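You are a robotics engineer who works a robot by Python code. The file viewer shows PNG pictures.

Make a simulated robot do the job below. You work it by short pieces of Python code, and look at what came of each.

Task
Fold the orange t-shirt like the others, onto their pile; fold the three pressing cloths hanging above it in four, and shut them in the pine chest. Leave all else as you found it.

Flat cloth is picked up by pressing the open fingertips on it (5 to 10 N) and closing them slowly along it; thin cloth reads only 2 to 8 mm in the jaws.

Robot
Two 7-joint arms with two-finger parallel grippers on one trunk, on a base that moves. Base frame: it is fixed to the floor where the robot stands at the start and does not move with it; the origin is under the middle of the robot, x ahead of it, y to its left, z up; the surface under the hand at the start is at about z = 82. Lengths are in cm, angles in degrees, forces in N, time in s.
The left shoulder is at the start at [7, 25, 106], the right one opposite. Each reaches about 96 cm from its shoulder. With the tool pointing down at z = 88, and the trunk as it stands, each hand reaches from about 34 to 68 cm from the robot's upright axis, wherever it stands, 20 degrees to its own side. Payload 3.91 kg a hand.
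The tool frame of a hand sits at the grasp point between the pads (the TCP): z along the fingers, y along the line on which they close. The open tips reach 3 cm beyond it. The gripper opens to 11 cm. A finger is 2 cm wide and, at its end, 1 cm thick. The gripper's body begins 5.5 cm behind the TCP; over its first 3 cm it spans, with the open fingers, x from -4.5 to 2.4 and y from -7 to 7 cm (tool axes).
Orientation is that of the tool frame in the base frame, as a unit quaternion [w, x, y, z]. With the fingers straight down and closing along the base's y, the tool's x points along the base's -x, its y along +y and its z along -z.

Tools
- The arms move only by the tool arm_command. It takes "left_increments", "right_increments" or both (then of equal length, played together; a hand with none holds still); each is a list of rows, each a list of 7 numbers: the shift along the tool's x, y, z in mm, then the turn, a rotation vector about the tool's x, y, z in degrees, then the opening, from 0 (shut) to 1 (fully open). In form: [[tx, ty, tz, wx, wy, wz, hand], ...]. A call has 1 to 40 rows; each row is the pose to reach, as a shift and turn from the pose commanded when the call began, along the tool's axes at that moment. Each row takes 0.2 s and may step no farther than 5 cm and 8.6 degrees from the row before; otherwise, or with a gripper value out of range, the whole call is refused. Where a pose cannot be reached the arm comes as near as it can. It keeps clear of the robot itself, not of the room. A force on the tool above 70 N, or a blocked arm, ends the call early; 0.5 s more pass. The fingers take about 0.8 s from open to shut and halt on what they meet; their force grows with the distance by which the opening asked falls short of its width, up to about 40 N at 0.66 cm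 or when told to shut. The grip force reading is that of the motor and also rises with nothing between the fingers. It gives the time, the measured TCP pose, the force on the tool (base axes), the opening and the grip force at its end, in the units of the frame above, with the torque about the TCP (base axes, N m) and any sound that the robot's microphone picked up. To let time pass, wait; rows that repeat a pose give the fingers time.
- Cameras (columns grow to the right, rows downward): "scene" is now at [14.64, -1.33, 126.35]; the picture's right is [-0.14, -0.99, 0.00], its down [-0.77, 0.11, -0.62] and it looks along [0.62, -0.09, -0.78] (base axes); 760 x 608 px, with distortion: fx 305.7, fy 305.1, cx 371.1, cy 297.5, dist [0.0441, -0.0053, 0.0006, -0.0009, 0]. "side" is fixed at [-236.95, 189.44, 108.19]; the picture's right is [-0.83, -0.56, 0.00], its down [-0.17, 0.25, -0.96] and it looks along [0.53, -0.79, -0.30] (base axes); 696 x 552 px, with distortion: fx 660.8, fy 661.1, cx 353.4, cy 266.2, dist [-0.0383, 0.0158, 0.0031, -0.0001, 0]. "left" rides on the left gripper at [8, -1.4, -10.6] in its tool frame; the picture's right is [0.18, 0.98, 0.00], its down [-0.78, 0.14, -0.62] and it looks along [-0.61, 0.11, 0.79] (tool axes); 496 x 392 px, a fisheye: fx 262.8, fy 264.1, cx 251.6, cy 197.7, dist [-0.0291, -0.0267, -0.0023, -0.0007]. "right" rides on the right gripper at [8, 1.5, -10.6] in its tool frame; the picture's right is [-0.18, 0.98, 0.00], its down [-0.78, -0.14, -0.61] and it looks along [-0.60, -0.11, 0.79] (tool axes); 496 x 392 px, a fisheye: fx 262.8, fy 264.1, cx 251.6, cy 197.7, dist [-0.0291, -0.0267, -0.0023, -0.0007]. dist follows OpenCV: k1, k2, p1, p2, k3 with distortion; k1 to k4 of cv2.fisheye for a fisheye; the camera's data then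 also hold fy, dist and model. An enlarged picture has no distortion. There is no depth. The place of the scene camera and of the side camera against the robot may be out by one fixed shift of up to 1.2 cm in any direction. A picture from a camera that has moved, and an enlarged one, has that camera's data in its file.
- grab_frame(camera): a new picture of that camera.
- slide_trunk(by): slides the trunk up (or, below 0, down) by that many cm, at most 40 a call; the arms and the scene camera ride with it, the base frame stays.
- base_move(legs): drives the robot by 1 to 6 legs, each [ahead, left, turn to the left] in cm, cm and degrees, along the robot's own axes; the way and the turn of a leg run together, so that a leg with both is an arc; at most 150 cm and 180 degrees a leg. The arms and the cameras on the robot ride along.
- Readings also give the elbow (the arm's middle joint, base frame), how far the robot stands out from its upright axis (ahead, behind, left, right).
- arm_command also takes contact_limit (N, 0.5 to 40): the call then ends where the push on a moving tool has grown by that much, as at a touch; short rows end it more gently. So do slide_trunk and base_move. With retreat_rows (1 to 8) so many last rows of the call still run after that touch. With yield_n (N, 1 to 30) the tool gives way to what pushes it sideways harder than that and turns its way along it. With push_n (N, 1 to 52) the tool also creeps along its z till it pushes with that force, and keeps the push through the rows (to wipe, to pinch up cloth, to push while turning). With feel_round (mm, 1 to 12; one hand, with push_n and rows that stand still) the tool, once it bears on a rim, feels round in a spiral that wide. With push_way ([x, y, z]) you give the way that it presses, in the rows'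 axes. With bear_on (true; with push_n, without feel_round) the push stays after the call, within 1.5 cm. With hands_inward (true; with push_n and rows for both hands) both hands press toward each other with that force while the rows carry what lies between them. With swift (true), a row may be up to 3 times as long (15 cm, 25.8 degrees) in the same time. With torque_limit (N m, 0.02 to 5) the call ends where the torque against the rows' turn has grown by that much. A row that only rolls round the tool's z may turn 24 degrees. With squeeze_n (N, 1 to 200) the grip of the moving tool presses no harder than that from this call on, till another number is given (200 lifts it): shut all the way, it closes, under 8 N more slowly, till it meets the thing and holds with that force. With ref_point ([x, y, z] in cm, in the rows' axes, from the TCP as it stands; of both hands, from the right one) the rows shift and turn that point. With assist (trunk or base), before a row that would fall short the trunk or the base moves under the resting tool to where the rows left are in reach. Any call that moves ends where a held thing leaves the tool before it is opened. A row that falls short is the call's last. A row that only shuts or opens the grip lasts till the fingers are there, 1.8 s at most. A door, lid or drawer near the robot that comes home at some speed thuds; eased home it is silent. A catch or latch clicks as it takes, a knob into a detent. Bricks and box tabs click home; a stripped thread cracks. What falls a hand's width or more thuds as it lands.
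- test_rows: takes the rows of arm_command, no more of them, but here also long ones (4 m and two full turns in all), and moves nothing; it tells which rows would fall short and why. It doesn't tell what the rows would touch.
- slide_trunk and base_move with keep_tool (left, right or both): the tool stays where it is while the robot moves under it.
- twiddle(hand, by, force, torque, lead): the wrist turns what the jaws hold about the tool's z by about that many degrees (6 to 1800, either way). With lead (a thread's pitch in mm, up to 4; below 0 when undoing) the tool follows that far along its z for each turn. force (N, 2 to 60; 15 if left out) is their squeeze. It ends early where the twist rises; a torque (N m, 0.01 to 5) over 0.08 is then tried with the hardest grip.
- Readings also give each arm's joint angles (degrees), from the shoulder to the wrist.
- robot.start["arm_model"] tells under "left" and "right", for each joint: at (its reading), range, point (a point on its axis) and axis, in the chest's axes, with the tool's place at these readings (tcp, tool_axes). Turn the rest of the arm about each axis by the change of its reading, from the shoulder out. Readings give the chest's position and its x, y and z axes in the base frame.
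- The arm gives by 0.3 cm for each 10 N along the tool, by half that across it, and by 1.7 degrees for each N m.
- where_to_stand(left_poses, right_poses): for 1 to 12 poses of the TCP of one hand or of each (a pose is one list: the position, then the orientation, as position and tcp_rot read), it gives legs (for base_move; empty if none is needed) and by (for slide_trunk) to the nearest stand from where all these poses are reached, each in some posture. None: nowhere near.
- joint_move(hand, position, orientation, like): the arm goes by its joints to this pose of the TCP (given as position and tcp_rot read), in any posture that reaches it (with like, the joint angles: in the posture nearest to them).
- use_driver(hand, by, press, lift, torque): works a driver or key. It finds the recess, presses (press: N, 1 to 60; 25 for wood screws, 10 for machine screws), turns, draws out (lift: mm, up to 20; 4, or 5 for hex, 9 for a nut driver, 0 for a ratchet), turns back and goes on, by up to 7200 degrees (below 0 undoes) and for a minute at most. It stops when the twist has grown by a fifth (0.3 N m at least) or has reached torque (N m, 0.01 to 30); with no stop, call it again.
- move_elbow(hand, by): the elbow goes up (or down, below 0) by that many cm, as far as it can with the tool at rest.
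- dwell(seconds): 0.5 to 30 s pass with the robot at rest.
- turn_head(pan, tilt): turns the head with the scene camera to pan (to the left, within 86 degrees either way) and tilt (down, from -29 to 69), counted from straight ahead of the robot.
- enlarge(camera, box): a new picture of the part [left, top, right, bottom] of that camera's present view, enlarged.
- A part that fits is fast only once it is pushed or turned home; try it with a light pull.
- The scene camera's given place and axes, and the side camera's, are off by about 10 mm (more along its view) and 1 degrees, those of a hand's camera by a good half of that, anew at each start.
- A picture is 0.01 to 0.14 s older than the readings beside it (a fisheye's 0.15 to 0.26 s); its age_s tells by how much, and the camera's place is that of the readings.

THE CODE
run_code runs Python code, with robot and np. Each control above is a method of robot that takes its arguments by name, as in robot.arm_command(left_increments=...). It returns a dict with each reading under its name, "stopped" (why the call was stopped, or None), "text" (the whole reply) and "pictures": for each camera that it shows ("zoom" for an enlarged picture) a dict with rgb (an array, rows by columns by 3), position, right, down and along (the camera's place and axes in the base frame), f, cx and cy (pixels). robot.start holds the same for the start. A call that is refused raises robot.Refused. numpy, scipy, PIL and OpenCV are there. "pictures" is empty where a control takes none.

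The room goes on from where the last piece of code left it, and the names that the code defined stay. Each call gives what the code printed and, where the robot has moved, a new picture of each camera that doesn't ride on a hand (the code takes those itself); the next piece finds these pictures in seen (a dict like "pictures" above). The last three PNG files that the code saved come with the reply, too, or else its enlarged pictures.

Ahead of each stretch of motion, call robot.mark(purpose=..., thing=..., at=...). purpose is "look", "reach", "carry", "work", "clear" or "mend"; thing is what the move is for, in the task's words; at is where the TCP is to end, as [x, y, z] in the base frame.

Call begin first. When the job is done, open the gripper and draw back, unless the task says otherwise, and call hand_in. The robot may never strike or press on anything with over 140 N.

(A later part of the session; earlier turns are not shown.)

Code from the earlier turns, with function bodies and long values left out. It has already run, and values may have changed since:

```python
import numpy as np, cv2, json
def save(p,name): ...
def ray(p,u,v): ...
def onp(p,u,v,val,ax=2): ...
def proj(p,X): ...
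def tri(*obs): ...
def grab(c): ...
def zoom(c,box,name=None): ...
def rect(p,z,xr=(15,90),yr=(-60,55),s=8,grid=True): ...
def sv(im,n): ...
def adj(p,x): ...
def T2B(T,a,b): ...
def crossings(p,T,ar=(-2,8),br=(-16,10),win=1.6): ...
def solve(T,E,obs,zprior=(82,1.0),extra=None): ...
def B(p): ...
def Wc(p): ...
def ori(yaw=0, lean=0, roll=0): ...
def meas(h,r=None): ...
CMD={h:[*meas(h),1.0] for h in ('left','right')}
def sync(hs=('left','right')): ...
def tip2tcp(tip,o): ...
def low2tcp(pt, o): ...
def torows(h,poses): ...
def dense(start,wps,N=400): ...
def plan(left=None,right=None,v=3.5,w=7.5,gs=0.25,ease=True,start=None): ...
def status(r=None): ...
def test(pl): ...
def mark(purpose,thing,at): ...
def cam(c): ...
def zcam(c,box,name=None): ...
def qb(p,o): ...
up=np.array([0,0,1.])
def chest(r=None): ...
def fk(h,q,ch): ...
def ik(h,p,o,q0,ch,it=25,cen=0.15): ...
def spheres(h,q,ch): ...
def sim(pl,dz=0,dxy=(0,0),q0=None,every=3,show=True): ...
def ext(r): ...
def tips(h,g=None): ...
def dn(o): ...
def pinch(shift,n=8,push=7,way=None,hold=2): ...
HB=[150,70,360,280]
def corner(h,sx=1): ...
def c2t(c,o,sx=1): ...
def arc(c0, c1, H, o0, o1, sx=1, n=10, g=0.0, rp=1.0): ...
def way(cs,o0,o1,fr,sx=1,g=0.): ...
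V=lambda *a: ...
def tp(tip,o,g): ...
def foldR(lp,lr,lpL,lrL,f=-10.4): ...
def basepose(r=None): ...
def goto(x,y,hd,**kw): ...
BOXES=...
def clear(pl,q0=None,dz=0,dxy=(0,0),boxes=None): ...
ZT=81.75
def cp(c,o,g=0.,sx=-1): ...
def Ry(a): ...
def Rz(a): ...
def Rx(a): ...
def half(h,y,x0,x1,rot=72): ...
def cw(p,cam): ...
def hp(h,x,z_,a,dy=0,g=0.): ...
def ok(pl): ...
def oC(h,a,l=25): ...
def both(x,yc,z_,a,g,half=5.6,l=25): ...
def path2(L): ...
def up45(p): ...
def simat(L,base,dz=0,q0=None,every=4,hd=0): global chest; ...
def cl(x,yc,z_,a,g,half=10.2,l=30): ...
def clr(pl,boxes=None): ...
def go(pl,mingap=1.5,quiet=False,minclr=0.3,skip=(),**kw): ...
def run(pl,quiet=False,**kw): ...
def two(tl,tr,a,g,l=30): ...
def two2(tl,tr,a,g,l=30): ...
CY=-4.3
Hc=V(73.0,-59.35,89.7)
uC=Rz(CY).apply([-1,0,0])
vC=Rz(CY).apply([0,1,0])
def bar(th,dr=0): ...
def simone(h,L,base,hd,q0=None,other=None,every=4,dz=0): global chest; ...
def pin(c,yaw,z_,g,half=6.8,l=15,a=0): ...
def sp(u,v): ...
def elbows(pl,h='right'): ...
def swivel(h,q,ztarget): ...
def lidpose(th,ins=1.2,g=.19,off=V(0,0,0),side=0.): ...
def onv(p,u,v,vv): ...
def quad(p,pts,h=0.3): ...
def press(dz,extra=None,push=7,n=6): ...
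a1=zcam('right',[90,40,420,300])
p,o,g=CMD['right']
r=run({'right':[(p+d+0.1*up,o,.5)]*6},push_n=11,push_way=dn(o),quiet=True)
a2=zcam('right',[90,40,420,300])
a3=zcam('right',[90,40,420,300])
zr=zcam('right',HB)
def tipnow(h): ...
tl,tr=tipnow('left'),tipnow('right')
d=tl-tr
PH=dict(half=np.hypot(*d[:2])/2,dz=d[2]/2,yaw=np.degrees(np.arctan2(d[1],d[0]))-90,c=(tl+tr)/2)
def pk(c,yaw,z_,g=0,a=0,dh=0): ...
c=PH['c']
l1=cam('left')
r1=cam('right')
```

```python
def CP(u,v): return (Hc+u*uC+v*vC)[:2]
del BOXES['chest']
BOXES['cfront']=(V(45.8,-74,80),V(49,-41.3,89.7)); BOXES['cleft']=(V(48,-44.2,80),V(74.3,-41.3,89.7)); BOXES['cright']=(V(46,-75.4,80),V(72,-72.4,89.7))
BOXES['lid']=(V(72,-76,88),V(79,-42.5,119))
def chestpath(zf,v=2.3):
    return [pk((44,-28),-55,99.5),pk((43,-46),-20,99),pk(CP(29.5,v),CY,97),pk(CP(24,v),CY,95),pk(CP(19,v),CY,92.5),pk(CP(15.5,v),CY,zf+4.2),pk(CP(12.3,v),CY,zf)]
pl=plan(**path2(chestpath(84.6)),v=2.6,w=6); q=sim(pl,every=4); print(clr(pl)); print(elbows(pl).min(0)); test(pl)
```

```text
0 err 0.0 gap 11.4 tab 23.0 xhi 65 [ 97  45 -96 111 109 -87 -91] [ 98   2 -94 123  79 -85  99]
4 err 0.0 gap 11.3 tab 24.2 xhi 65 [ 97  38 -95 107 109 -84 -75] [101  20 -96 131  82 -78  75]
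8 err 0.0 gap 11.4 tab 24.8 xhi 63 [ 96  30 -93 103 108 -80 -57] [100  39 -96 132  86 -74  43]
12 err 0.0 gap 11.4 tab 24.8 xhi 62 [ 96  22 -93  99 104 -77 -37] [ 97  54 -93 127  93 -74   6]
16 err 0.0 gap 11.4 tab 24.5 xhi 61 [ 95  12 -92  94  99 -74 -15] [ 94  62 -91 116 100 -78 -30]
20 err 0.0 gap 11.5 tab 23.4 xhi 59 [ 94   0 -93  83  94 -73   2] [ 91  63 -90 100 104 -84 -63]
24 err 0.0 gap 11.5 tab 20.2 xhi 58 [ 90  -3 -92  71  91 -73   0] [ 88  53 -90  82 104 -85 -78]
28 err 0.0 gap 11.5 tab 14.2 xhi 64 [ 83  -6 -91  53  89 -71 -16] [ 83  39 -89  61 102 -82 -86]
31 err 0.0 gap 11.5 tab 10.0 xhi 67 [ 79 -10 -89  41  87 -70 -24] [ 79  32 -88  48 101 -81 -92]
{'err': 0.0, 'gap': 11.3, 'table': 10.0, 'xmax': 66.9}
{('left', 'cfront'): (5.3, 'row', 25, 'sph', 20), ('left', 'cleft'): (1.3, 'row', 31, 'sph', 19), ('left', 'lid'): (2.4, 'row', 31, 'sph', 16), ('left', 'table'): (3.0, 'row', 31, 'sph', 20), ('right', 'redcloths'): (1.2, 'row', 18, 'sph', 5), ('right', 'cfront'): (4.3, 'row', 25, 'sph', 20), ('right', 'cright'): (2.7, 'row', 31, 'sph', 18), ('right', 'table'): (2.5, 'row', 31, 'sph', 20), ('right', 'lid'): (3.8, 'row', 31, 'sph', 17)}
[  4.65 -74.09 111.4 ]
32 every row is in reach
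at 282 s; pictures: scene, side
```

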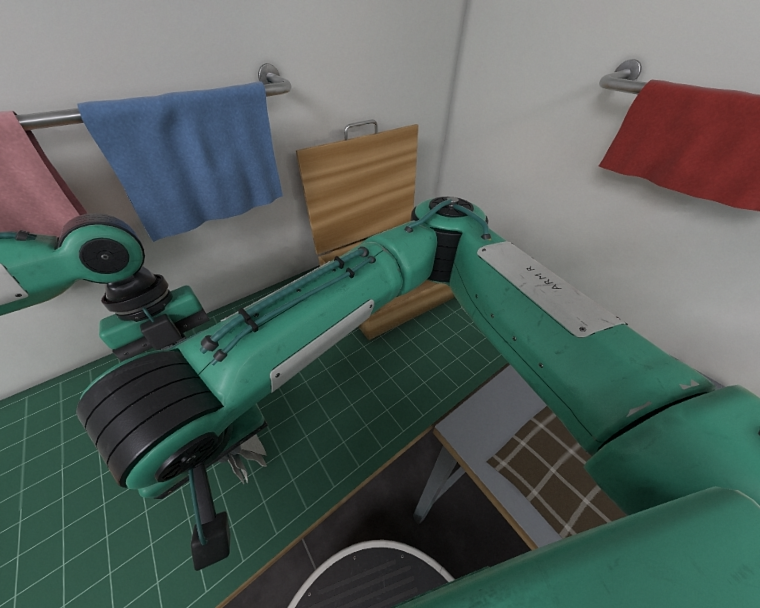

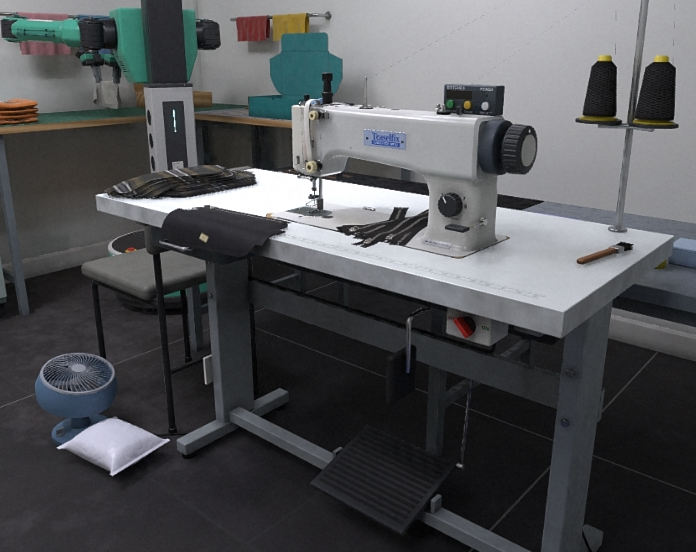

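```python
import inspect
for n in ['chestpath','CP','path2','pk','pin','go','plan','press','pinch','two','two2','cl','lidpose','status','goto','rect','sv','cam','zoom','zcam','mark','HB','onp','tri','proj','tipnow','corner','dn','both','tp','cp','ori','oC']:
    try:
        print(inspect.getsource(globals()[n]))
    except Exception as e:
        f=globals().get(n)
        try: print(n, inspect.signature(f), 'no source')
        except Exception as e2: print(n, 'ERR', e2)
status()
```

```text
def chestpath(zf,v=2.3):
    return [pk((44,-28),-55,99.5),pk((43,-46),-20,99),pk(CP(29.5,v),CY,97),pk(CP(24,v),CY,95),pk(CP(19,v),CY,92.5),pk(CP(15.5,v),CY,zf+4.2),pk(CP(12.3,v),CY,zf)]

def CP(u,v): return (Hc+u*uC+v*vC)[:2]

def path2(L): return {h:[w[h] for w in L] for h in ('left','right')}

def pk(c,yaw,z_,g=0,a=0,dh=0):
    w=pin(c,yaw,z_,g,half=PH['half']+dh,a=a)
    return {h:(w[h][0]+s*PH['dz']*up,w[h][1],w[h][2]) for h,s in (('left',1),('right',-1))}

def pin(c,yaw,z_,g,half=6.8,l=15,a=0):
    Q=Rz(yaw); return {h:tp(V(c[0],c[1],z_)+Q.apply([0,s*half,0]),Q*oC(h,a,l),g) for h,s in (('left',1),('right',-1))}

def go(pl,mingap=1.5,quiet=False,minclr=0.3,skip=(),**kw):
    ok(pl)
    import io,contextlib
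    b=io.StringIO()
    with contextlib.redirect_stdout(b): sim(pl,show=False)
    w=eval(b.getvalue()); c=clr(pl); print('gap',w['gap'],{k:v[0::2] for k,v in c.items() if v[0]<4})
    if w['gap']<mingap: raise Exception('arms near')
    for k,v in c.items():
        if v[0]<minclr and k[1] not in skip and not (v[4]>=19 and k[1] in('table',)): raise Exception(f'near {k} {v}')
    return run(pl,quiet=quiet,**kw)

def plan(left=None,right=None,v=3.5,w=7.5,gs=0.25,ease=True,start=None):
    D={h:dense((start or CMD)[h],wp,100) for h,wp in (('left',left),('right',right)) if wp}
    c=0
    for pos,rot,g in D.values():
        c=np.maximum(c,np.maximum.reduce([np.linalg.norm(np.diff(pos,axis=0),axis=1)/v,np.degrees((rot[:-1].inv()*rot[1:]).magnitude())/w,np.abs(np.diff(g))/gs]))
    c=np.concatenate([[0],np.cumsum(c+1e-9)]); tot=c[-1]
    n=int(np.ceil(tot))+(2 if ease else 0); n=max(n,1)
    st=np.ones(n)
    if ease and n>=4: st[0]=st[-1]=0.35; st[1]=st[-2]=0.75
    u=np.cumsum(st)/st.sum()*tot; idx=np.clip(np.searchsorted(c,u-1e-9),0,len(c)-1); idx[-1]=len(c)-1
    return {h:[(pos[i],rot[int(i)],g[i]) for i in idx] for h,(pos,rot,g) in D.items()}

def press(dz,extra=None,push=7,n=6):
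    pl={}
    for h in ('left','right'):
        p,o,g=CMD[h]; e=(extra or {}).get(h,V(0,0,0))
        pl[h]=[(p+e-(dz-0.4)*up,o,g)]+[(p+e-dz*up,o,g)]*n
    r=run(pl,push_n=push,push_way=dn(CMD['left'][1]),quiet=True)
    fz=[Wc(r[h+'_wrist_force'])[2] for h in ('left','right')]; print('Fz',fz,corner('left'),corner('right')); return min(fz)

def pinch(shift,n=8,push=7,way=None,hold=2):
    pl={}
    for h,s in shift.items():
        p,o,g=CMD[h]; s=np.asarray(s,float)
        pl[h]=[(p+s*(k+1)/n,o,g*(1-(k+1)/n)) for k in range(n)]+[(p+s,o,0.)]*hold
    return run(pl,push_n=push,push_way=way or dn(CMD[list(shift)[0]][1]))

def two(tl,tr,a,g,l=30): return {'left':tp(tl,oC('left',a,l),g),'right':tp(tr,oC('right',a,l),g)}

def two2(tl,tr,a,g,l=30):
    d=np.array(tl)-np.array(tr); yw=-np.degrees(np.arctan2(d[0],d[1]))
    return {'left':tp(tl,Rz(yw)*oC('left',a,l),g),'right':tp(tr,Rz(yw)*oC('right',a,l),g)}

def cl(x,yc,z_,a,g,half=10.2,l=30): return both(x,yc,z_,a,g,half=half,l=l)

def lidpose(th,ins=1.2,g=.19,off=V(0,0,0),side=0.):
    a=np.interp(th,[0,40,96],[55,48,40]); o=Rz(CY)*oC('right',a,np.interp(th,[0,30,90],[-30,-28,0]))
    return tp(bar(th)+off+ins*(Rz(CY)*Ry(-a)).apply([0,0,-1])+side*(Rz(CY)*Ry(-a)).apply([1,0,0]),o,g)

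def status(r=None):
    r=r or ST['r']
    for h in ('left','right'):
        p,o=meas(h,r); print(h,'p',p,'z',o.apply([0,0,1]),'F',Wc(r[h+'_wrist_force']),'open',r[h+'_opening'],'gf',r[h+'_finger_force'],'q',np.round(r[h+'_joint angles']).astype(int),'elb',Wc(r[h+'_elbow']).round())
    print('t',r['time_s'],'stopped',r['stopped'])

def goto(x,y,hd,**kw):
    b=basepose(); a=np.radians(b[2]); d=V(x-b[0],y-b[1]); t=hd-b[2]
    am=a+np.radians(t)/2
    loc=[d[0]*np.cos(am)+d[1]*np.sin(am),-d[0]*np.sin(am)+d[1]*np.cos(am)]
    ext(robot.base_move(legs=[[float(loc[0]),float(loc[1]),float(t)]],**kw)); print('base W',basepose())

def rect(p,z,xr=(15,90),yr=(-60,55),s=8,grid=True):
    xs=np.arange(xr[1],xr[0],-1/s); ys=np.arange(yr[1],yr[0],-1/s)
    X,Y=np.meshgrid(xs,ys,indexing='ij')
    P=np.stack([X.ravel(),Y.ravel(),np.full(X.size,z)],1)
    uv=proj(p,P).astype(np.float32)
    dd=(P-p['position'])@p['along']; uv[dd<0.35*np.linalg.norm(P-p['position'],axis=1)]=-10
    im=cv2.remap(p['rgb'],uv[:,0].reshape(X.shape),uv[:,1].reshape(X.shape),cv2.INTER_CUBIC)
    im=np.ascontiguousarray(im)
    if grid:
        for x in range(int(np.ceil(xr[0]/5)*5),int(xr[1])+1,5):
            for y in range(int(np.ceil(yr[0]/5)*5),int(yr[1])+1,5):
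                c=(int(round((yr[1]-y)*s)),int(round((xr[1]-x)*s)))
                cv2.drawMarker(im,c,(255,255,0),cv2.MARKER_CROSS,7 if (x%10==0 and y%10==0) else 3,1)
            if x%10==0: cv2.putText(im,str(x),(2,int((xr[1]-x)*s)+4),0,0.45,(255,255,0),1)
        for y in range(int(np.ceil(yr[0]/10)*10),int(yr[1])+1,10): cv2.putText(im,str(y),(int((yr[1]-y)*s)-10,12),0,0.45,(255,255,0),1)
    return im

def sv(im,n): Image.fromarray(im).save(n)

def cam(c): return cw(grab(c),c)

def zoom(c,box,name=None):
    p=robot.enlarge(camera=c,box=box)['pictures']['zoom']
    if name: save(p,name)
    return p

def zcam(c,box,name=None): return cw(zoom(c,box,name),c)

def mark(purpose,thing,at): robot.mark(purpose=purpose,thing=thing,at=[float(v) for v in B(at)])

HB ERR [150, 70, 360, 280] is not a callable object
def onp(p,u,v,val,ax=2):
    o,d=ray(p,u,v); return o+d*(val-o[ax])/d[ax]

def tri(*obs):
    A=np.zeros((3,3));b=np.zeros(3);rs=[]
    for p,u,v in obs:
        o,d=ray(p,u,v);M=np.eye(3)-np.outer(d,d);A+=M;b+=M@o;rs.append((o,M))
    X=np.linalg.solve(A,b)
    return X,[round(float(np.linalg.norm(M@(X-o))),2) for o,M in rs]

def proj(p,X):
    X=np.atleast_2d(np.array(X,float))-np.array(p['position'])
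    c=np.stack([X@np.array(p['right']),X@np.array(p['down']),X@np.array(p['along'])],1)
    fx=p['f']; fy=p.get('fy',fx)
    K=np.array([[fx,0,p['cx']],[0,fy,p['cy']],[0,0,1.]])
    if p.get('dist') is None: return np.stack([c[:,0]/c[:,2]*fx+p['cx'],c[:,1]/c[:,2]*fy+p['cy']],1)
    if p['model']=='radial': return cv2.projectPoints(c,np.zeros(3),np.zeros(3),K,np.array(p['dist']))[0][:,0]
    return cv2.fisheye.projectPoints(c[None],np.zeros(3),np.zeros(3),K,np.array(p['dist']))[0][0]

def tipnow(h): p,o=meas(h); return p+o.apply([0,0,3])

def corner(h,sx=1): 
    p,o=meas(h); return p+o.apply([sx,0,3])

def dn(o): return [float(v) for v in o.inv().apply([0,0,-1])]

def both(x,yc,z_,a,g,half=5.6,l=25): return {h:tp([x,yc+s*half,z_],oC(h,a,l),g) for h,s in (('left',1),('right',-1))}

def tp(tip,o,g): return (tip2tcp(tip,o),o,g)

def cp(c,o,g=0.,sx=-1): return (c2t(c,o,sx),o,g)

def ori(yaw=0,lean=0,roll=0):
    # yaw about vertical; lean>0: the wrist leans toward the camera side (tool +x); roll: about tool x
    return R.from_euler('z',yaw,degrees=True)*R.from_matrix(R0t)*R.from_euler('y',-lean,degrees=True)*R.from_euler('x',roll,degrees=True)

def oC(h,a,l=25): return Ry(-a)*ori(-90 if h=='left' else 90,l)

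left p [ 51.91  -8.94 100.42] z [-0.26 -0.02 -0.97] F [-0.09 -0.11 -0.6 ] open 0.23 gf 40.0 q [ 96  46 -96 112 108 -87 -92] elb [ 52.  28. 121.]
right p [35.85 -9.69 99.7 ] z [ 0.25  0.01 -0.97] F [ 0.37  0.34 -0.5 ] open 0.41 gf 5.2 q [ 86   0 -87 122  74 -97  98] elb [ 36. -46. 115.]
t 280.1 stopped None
at 282 s; pictures: none, as the robot has not moved
```

```python
s=cam('scene'); sv(s['rgb'],'a.png')
l=cam('left'); r_=cam('right'); sv(np.hstack([l['rgb'],r_['rgb']]),'b.png')
sd=cam('side'); sv(sd['rgb'],'c.png')
print(PH, len(pl['left']))
for h in ('left','right'): print(h, tipnow(h), CMD[h][2], [ (np.round(p+o.apply([0,0,3]),1),round(g,2)) for p,o,g in pl[h][::4]])
```

```text
Traceback (most recent call last):
  File "code99", line 4, in <module>
    sd=cam('side'); sv(sd['rgb'],'c.png')
  File "code9", line 70, in cam
    def cam(c): return cw(grab(c),c)
                       ~~^^^^^^^^^^^
  File "code38", line 3, in cw
    q=adj(p,E[cam])
            ~^^^^^
KeyError: 'side'
at 282 s; pictures: a.png, b.png
```

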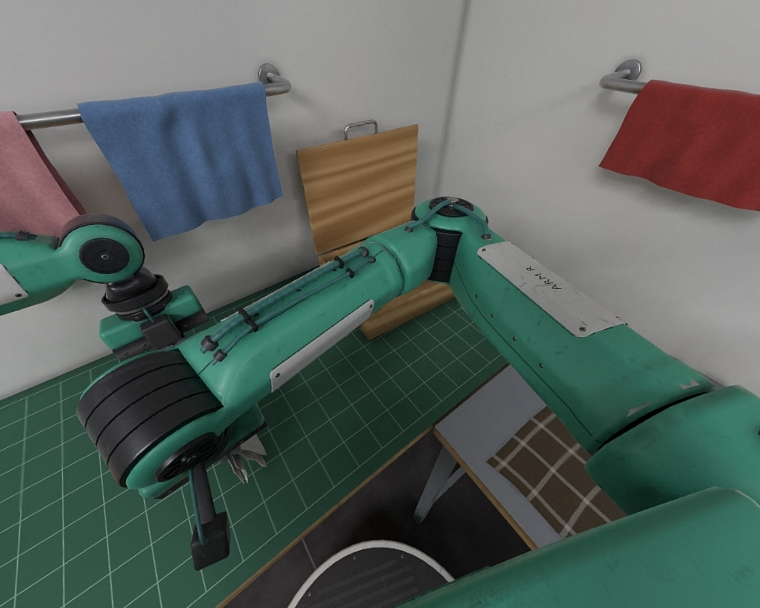

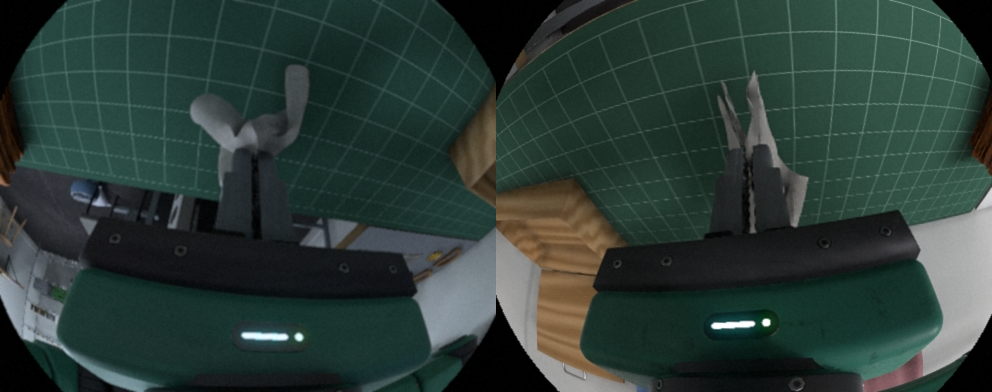

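```python
print(PH, len(pl['left']))
for h in ('left','right'): print(h, tipnow(h), CMD[h][2], [ (np.round(p+o.apply([0,0,3]),1).tolist(),round(g,2)) for p,o,g in pl[h][::3]])
print(CP(12.3,2.3), Hc,uC,vC)
print(BOXES)
print(clr(pl))
```

```text
{'half': np.float64(7.340242751697232), 'dz': np.float64(0.2642960240454215), 'yaw': np.float64(-93.59903403746293), 'c': array([43.25, -7.33, 82.58])} 32
left [51.15 -8.99 97.52] 0.0 [([51.1, -9.6, 97.9], np.float64(0.0)), ([50.9, -14.0, 98.8], np.float64(0.0)), ([50.5, -18.9, 99.5], np.float64(0.0)), ([50.0, -23.9, 99.8], np.float64(0.0)), ([48.7, -29.3, 99.7], np.float64(0.0)), ([46.7, -34.8, 99.5], np.float64(0.0)), ([45.2, -40.8, 99.1], np.float64(0.0)), ([44.3, -47.2, 97.5], np.float64(0.0)), ([50.2, -48.0, 95.1], np.float64(0.0)), ([56.6, -48.4, 91.1], np.float64(0.0)), ([61.0, -48.8, 85.6], np.float64(0.0))]
right [36.61 -9.66 96.8 ] 0.0 [([36.5, -10.6, 97.4], np.float64(0.0)), ([36.9, -17.5, 98.3], np.float64(0.0)), ([37.4, -25.0, 99.0], np.float64(0.0)), ([38.0, -32.4, 99.2], np.float64(0.0)), ([38.7, -40.0, 99.2], np.float64(0.0)), ([39.7, -47.5, 99.0], np.float64(0.0)), ([40.9, -54.8, 98.6], np.float64(0.0)), ([42.8, -61.8, 97.0], np.float64(0.0)), ([49.1, -62.6, 94.6], np.float64(0.0)), ([55.5, -63.1, 90.5], np.float64(0.0)), ([59.9, -63.4, 85.0], np.float64(0.0))]
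[ 60.91 -56.13] [ 73.   -59.35  89.7 ] [-1.    0.07  0.  ] [0.07 1.   0.  ]
{'pile': (array([30.5, 30.5, 80. ]), array([53.5, 51. , 91. ])), 'wall': (array([  79.3, -200. ,    0. ]), array([ 99., 200., 300.])), 'rwall': (array([-200., -120.,    0.]), array([ 99., -91., 300.])), 'rail': (array([ 70., -47., 126.]), array([ 80. ,  52. , 129.5])), 'table': (array([ 25.1, -90. ,  77. ]), array([80. , 90. , 81.8])), 'side': (array([-100.,  -90.,   77.]), array([ 25., -38.,  82.])), 'oil': (array([55., 73., 80.]), array([68., 85., 99.])), 'stamp': (array([36.5, 61.5, 80. ]), array([41. , 67.5, 88. ])), 'redcloths': (array([-20. , -92. , 114.5]), array([ 41. , -82.3, 131. ])), 'teal': (array([-53., -65.,  80.]), array([-18., -43.,  91.])), 'teallid': (array([-58., -66.,  88.]), array([-11. , -62.5, 108. ])), 'tealtop': (array([-52., -66.,  88.]), array([-19. , -62.5, 119. ])), 'lid': (array([ 72., -76.,  88.]), array([ 79. , -42.5, 119. ])), 'cfront': (array([ 45.8, -74. ,  80. ]), array([ 49. , -41.3,  89.7])), 'cleft': (array([ 48. , -44.2,  80. ]), array([ 74.3, -41.3,  89.7])), 'cright': (array([ 46. , -75.4,  80. ]), array([ 72. , -72.4,  89.7]))}
{('left', 'cfront'): (5.3, 'row', 25, 'sph', 20), ('left', 'cleft'): (1.3, 'row', 31, 'sph', 19), ('left', 'lid'): (2.4, 'row', 31, 'sph', 16), ('left', 'table'): (3.0, 'row', 31, 'sph', 20), ('right', 'redcloths'): (1.2, 'row', 18, 'sph', 5), ('right', 'cfront'): (4.3, 'row', 25, 'sph', 20), ('right', 'cright'): (2.7, 'row', 31, 'sph', 18), ('right', 'table'): (2.5, 'row', 31, 'sph', 20), ('right', 'lid'): (3.8, 'row', 31, 'sph', 17)}
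at 282 s; pictures: none, as the robot has not moved
```

```python
mark('carry','white pressing cloth',pl['right'][-1][0])
go(pl)
status()
s=cam('scene'); sv(s['rgb'],'a.png')
l=cam('left'); r_=cam('right'); sv(np.hstack([l['rgb'],r_['rgb']]),'b.png')
```

```text
gap 11.3 {('left', 'cleft'): (1.3, 31, 19), ('left', 'lid'): (2.4, 31, 16), ('left', 'table'): (3.0, 31, 20), ('right', 'redcloths'): (1.2, 18, 5), ('right', 'cright'): (2.7, 31, 18), ('right', 'table'): (2.5, 31, 20), ('right', 'lid'): (3.8, 31, 17)}
left p [ 61.59 -48.23  87.69] z [-0.01 -0.26 -0.97] F [-0.27 -0.33  1.3 ] open 0.23 gf 40.0 q [  84   -9 -102   43  100  -64  -23] elb [ 49.  -9. 114.]
right p [ 60.47 -64.39  86.85] z [ 0.01  0.26 -0.97] F [0.25 0.53 1.5 ] open 0.41 gf 5.6 q [ 77  32 -81  49  95 -84 -91] elb [ 23. -65. 110.]
t 288.8 stopped None
left p [ 61.59 -48.23  87.69] z [-0.01 -0.26 -0.97] F [-0.27 -0.33  1.3 ] open 0.23 gf 40.0 q [  84   -9 -102   43  100  -64  -23] elb [ 49.  -9. 114.]
right p [ 60.47 -64.39  86.85] z [ 0.01  0.26 -0.97] F [0.25 0.53 1.5 ] open 0.41 gf 5.6 q [ 77  32 -81  49  95 -84 -91] elb [ 23. -65. 110.]
t 288.8 stopped None
at 289 s; pictures: scene, side, a.png, b.png
```

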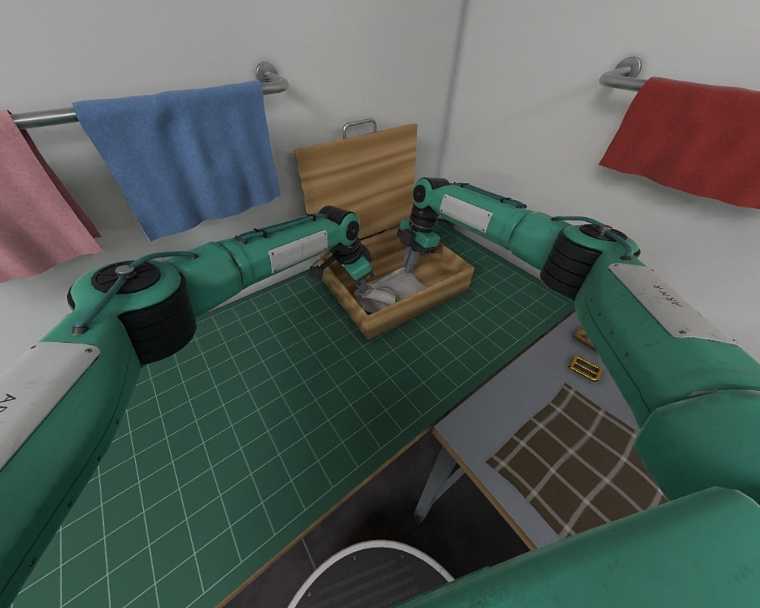

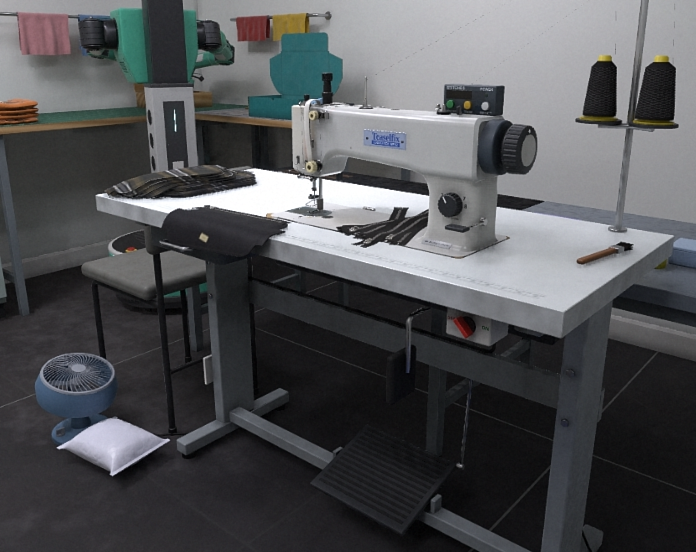

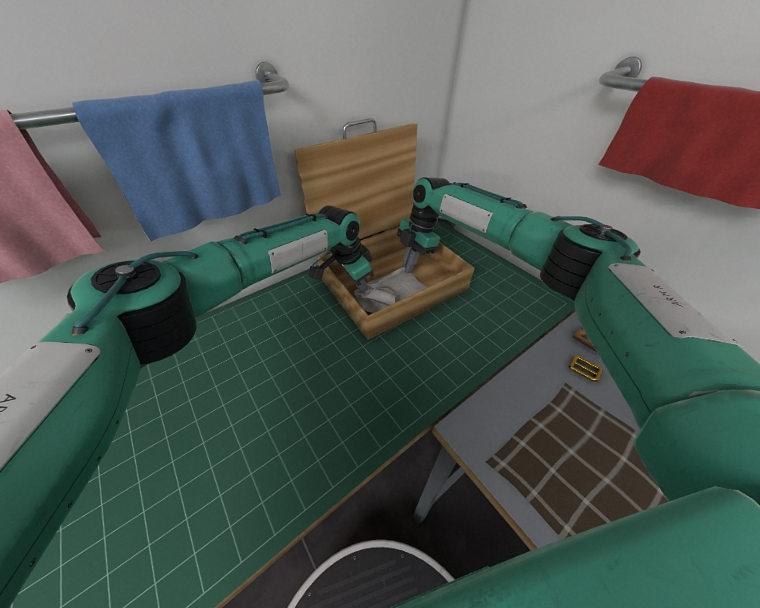

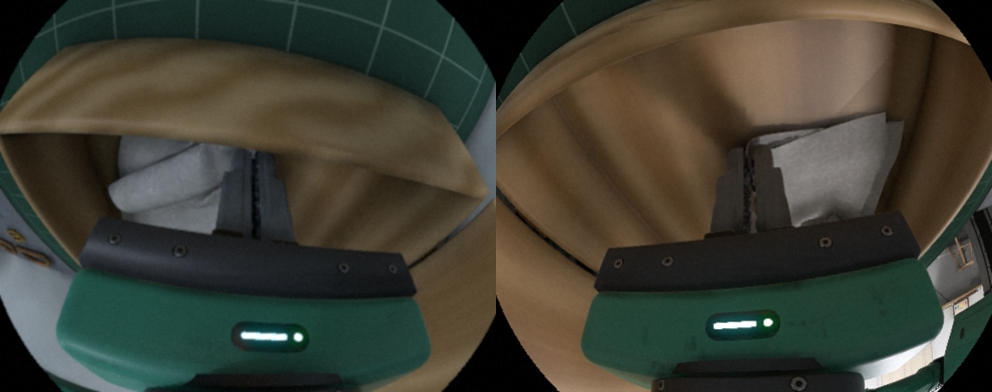

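```python
z=zcam('scene',[330,230,450,326],'a.png')
zl=zcam('left',[70,90,300,270],'b.png')
zr=zcam('right',[200,70,430,250],'c.png')
```

```text
at 289 s; pictures: a.png, b.png, c.png
```

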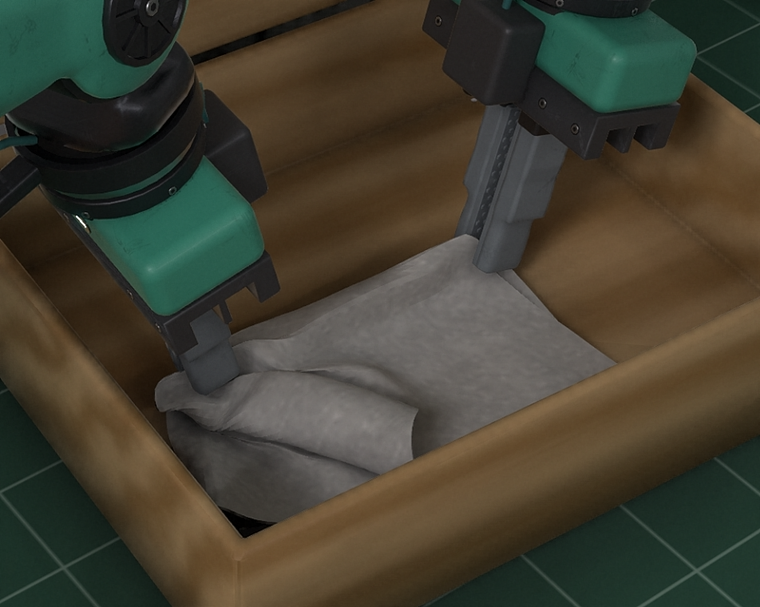

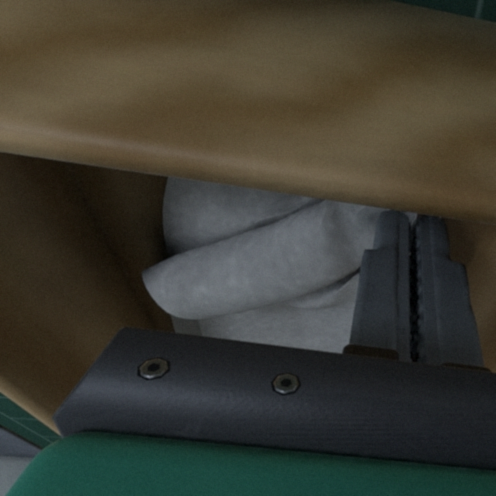

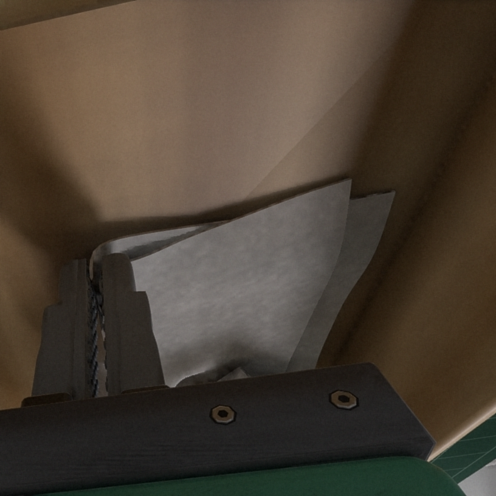

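```python
print('flap corner',tri((z,418,408),(zl,142,272)))
print('flap base near',tri((z,412,462),(zl,185,318)))
for nm,uv in dict(topR=(352,180),lowR=(395,192),lowmid=(318,368),topmid=(290,368),ridgeR=(95,250)).items(): print(nm,onp(zr,*uv,83.0))
for nm,uv in dict(lowL1=(168,440),lowL2=(215,505),lowL3=(275,522),ridgeL=(158,392),foldline=(300,445),fl2=(230,430)).items(): print(nm,onp(z,*uv,83.2), onp(z,*uv,84.5))
print('inner top corner FL',onp(z,243,538,89.6))
print(tipnow('left'),tipnow('right'))
```

```text
flap corner (array([ 51.93, -51.9 ,  86.4 ]), [0.98, 0.98])
flap base near (array([ 52.26, -52.81,  85.41]), [1.14, 1.14])
topR [ 51.01 -64.75  83.  ]
lowR [ 49.35 -63.77  83.  ]
lowmid [ 49.92 -51.83  83.  ]
topmid [ 51.56 -52.41  83.  ]
ridgeR [ 60.25 -64.32  83.  ]
lowL1 [ 59.73 -45.78  83.2 ] [ 58.66 -45.12  84.5 ]
lowL2 [ 55.65 -45.26  83.2 ] [ 54.67 -44.61  84.5 ]
lowL3 [ 53.51 -46.64  83.2 ] [ 52.58 -45.95  84.5 ]
ridgeL [ 62.3  -47.02  83.2 ] [ 61.17 -46.33  84.5 ]
foldline [ 56.28 -49.95  83.2 ] [ 55.28 -49.19  84.5 ]
fl2 [ 58.68 -48.15  83.2 ] [ 57.63 -47.44  84.5 ]
inner top corner FL [ 49.01 -41.94  89.6 ]
[ 61.56 -49.    84.79] [ 60.51 -63.62  83.95]
at 289 s; pictures: none, as the robot has not moved
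```

```python
o0=CMD['left'][1]; t0=CMD['left'][0]+o0.apply([0,0,3])
oL=lambda l:Rz(CY)*oC('left',0,l)
L=[tp(t0+V(0.1,0,0.1),o0,.2),tp(t0+V(0.6,0,2.0),o0,.24),tp(V(60.5,-50.5,90),oL(18),.24),tp(V(56,-55,90.3),oL(22),.2)]
pl=plan(left=L,v=2.0,w=6,gs=.12)
mark('clear','white pressing cloth',pl['left'][-1][0])
go(pl,skip=('cleft',))
z=zcam('scene',[330,230,450,326],'a.png')
l=cam('left'); r_=cam('right'); sv(np.hstack([l['rgb'],r_['rgb']]),'b.png')
```

```text
gap 6.2 {('left', 'table'): (3.0, 0, 20), ('left', 'lid'): (1.9, 3, 16), ('left', 'cleft'): (1.3, 0, 19)}
left p [ 56.16 -53.81  92.96] z [-0.03 -0.37 -0.93] F [ 0.16 -0.59 -0.2 ] open 2.29 gf 0.0 q [  88  -12 -100   48  101  -60  -16] elb [ 48. -11. 116.]
right p [ 60.52 -64.41  86.84] z [ 0.01  0.26 -0.97] F [0.58 0.26 1.2 ] open 0.41 gf 5.3 q [ 77  32 -81  49  95 -84 -91] elb [ 23. -65. 110.]
t 292.4 stopped None
at 292 s; pictures: scene, side, a.png, b.png
```

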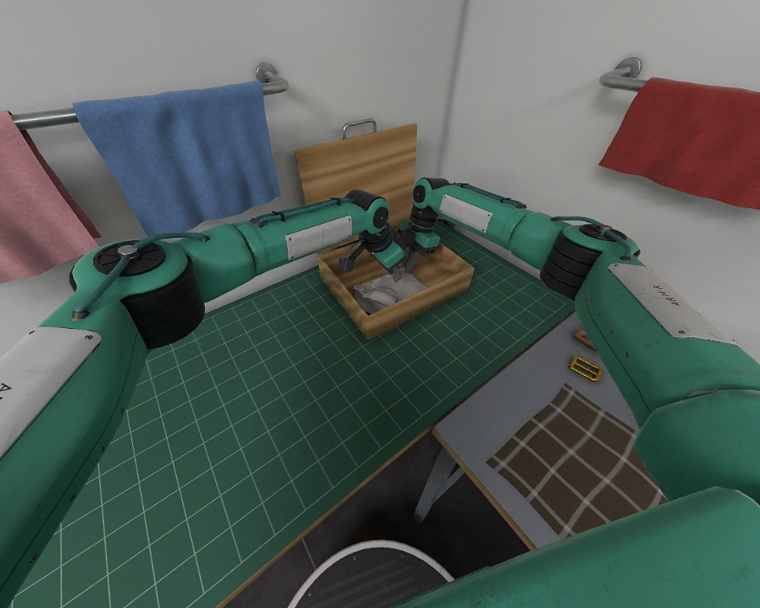

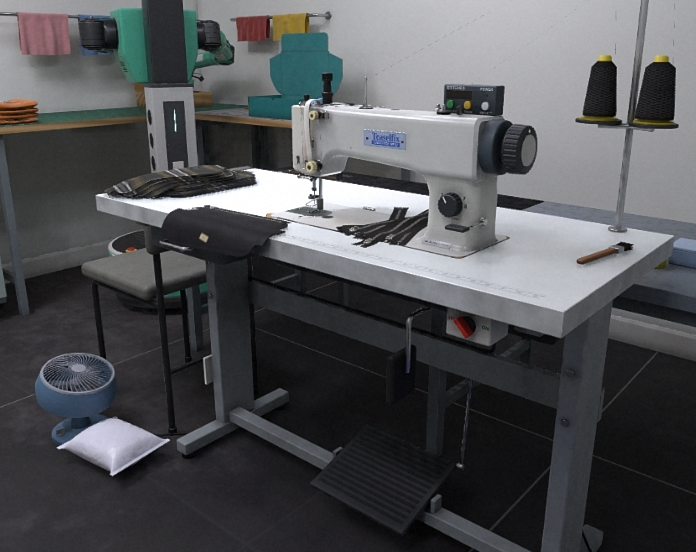

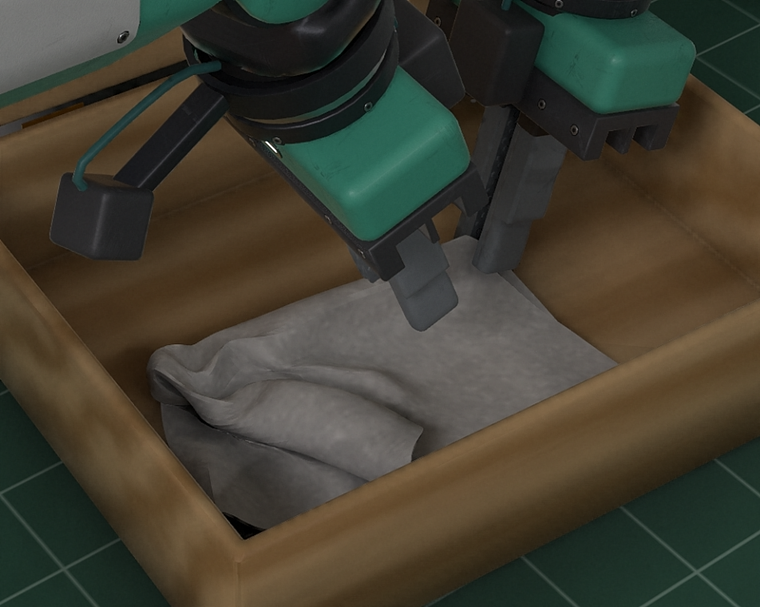

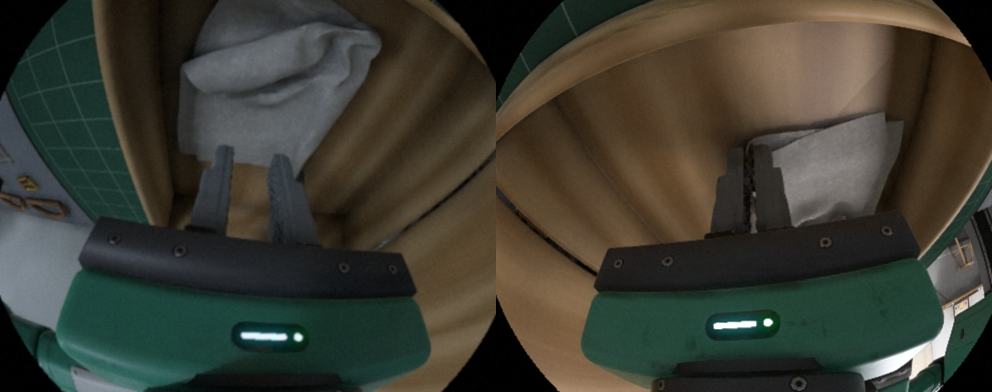

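```python
zl=zcam('left',[160,0,400,190],'a.png')
sv(np.hstack([rect(l,84.5,xr=(44,70),yr=(-70,-40),s=18),rect(z,84.5,xr=(44,70),yr=(-70,-40),s=18)]),'b.png')
```

```text
at 292 s; pictures: a.png, b.png
```

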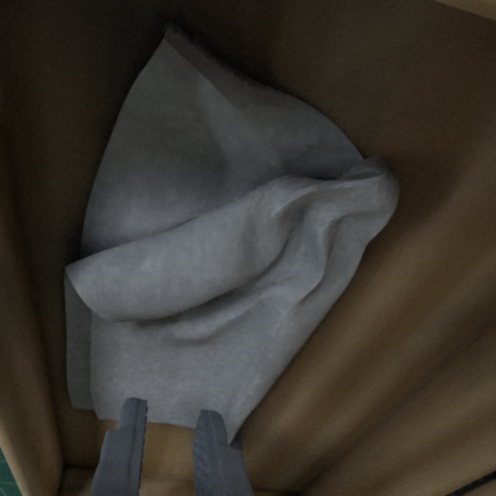

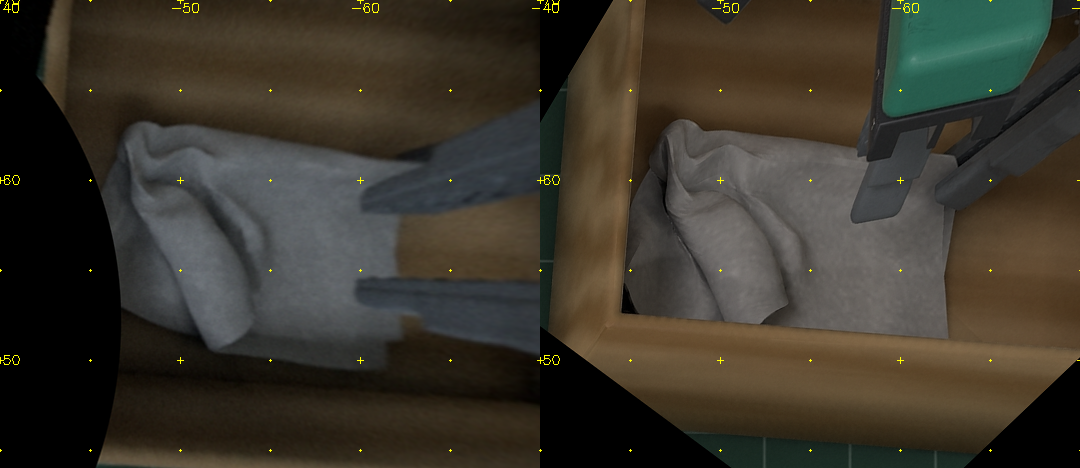

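```python
print('corner',tri((z,412,462),(zl,66,268)), tri((z,422,428),(zl,66,268)))
print('knob',tri((z,150,368),(zl,378,160)), tri((z,160,350),(zl,396,190)), tri((z,165,385),(zl,350,176)))
print('kink',tri((z,210,422),(zl,282,179)))
z2=zcam('scene',[345,275,395,315],'a.png')
zl2=zcam('left',[290,5,400,115],'b.png')
for zz in (83,84,85): print(zz,onp(zl,378,160,zz),onp(zl,398,195,zz),onp(zl,170,30,zz),onp(zl,235,440,zz))
```

```text
corner (array([ 51.02, -51.19,  85.75]), [0.2, 0.2]) (array([ 51.23, -51.24,  86.82]), [0.8, 0.8])
knob (array([ 61.23, -46.08,  86.04]), [0.03, 0.03]) (array([ 62.32, -47.03,  85.65]), [0.18, 0.18]) (array([ 61.14, -46.83,  84.76]), [0.15, 0.15])
kink (array([ 59.08, -47.54,  83.85]), [0.1, 0.1])
83 [ 62.48 -46.94  83.  ] [ 63.88 -47.86  83.  ] [ 54.56 -44.77  83.  ] [ 61.87 -65.1   83.  ]
84 [ 62.07 -46.67  84.  ] [ 63.38 -47.53  84.  ] [ 54.61 -44.62  84.  ] [ 61.49 -63.75  84.  ]
85 [ 61.65 -46.39  85.  ] [ 62.88 -47.2   85.  ] [ 54.67 -44.48  85.  ] [ 61.11 -62.39  85.  ]
at 292 s; pictures: a.png, b.png
```

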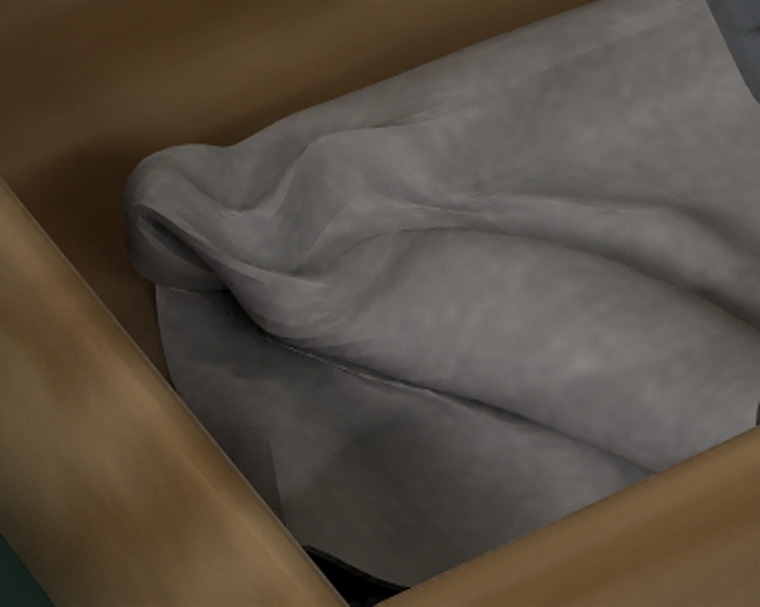

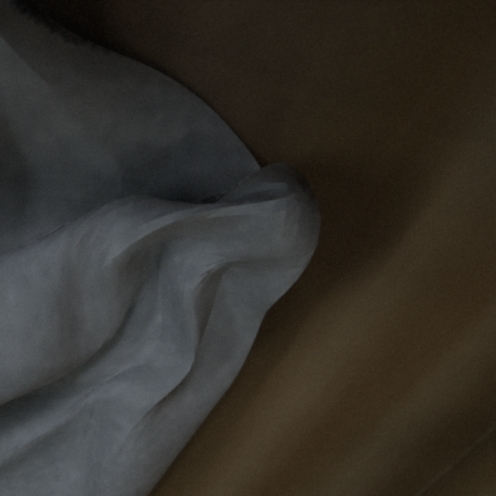

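```python
L=[tp(V(60.3,-49,90.3),oL(12),.33),tp(V(61.7,-46.4,88.3),oL(6),.35),tp(V(61.7,-46.3,84.5),oL(6),.35)]
pl=plan(left=L,v=2.2,w=6,gs=.12)
mark('mend','white pressing cloth',pl['left'][-1][0])
go(pl,skip=('cleft',))
z=zcam('scene',[335,255,405,311],'a.png')
l=cam('left'); r_=cam('right'); sv(np.hstack([l['rgb'],r_['rgb']]),'b.png')
```

```text
gap 6.7 {('left', 'lid'): (2.3, 5, 16), ('left', 'cleft'): (-0.4, 8, 19), ('left', 'table'): (2.7, 8, 20)}
left p [ 61.84 -45.96  87.32] z [-0.   -0.11 -0.99] F [ 0.12 -0.19 -0.5 ] open 3.68 gf 0.0 q [  86  -11 -104   42   99  -72  -23] elb [ 48. -10. 114.]
right p [ 60.52 -64.43  86.84] z [ 0.01  0.26 -0.97] F [0.66 0.37 1.4 ] open 0.41 gf 5.7 q [ 77  32 -81  49  95 -84 -91] elb [ 23. -65. 110.]
t 294.6 stopped None
at 295 s; pictures: scene, side, a.png, b.png
```

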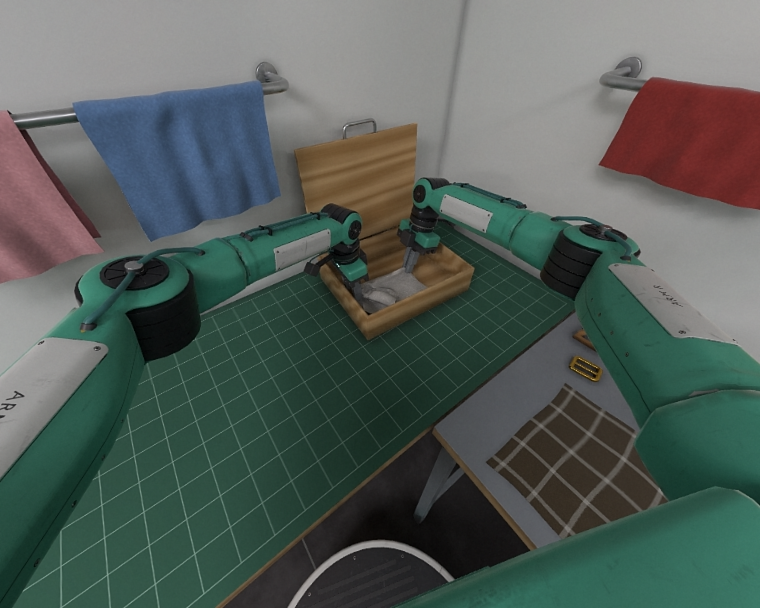

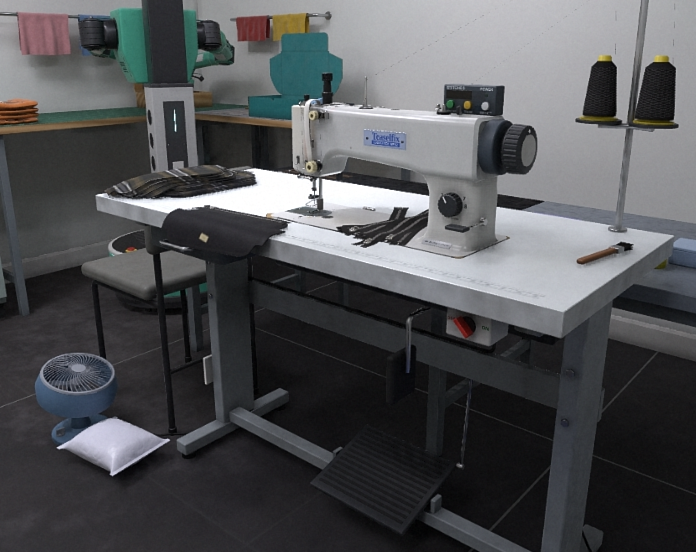

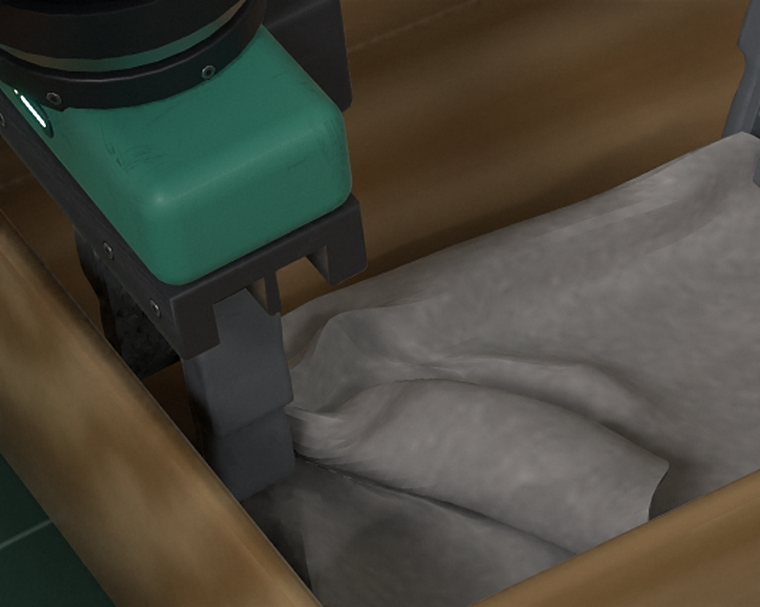

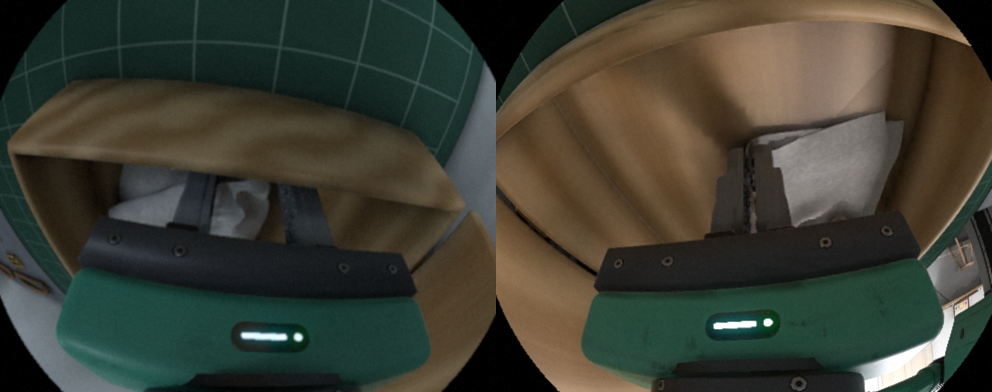

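```python
zl=zcam('left',[170,140,340,260],'a.png')
p,o=meas('left')
pts=[p+o.apply([sx,sy*1.84,zz]) for sx in (1,-1) for sy in (1,-1) for zz in (3,1)]
im=zl['rgb'].copy()
for P,(u,v) in zip(pts,proj(zl,pts)): cv2.circle(im,(int(u),int(v)),3,(255,0,0),-1)
for u,v in proj(zl,[[61.23,-46.08,86.04],[62.32,-47.03,85.65],[61.14,-46.83,84.76]]): cv2.circle(im,(int(u),int(v)),3,(0,255,0),-1)
sv(im,'a.png'); print(tipnow('left'))
```

```text
[ 61.83 -46.29  84.34]
at 295 s; pictures: a.png
```

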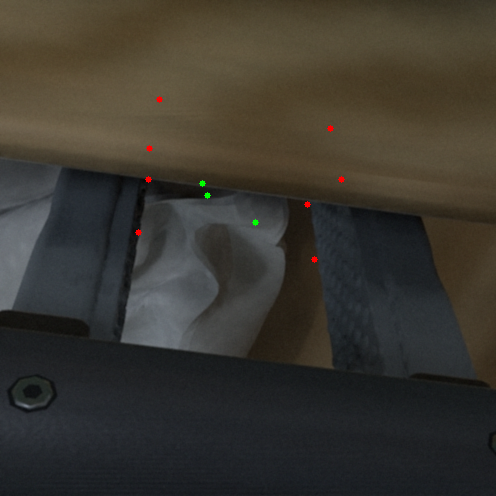

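```python
L=[tp(V(61.7,-46.7,84.4),oL(6),0.)]
pl=plan(left=L,v=2.2,w=6,gs=.09,ease=False); pl['left']+=[pl['left'][-1]]*2
go(pl,skip=('cleft',))
z=zcam('scene',[335,255,425,327],'a.png')
```

```text
gap 11.9 {('left', 'table'): (2.6, 5, 20), ('left', 'lid'): (2.3, 0, 16), ('left', 'cleft'): (-0.3, 0, 19)}
left p [ 61.89 -46.36  87.34] z [-0.   -0.1  -0.99] F [-0.14  0.39  1.5 ] open 0.32 gf 14.3 q [  85  -12 -104   39   99  -72  -24] elb [ 48. -10. 114.]
right p [ 60.51 -64.41  86.84] z [ 0.01  0.26 -0.97] F [0.58 0.26 1.3 ] open 0.41 gf 5.7 q [ 77  32 -81  49  95 -84 -91] elb [ 23. -65. 110.]
t 296.0 stopped None
at 296 s; pictures: scene, side, a.png
```

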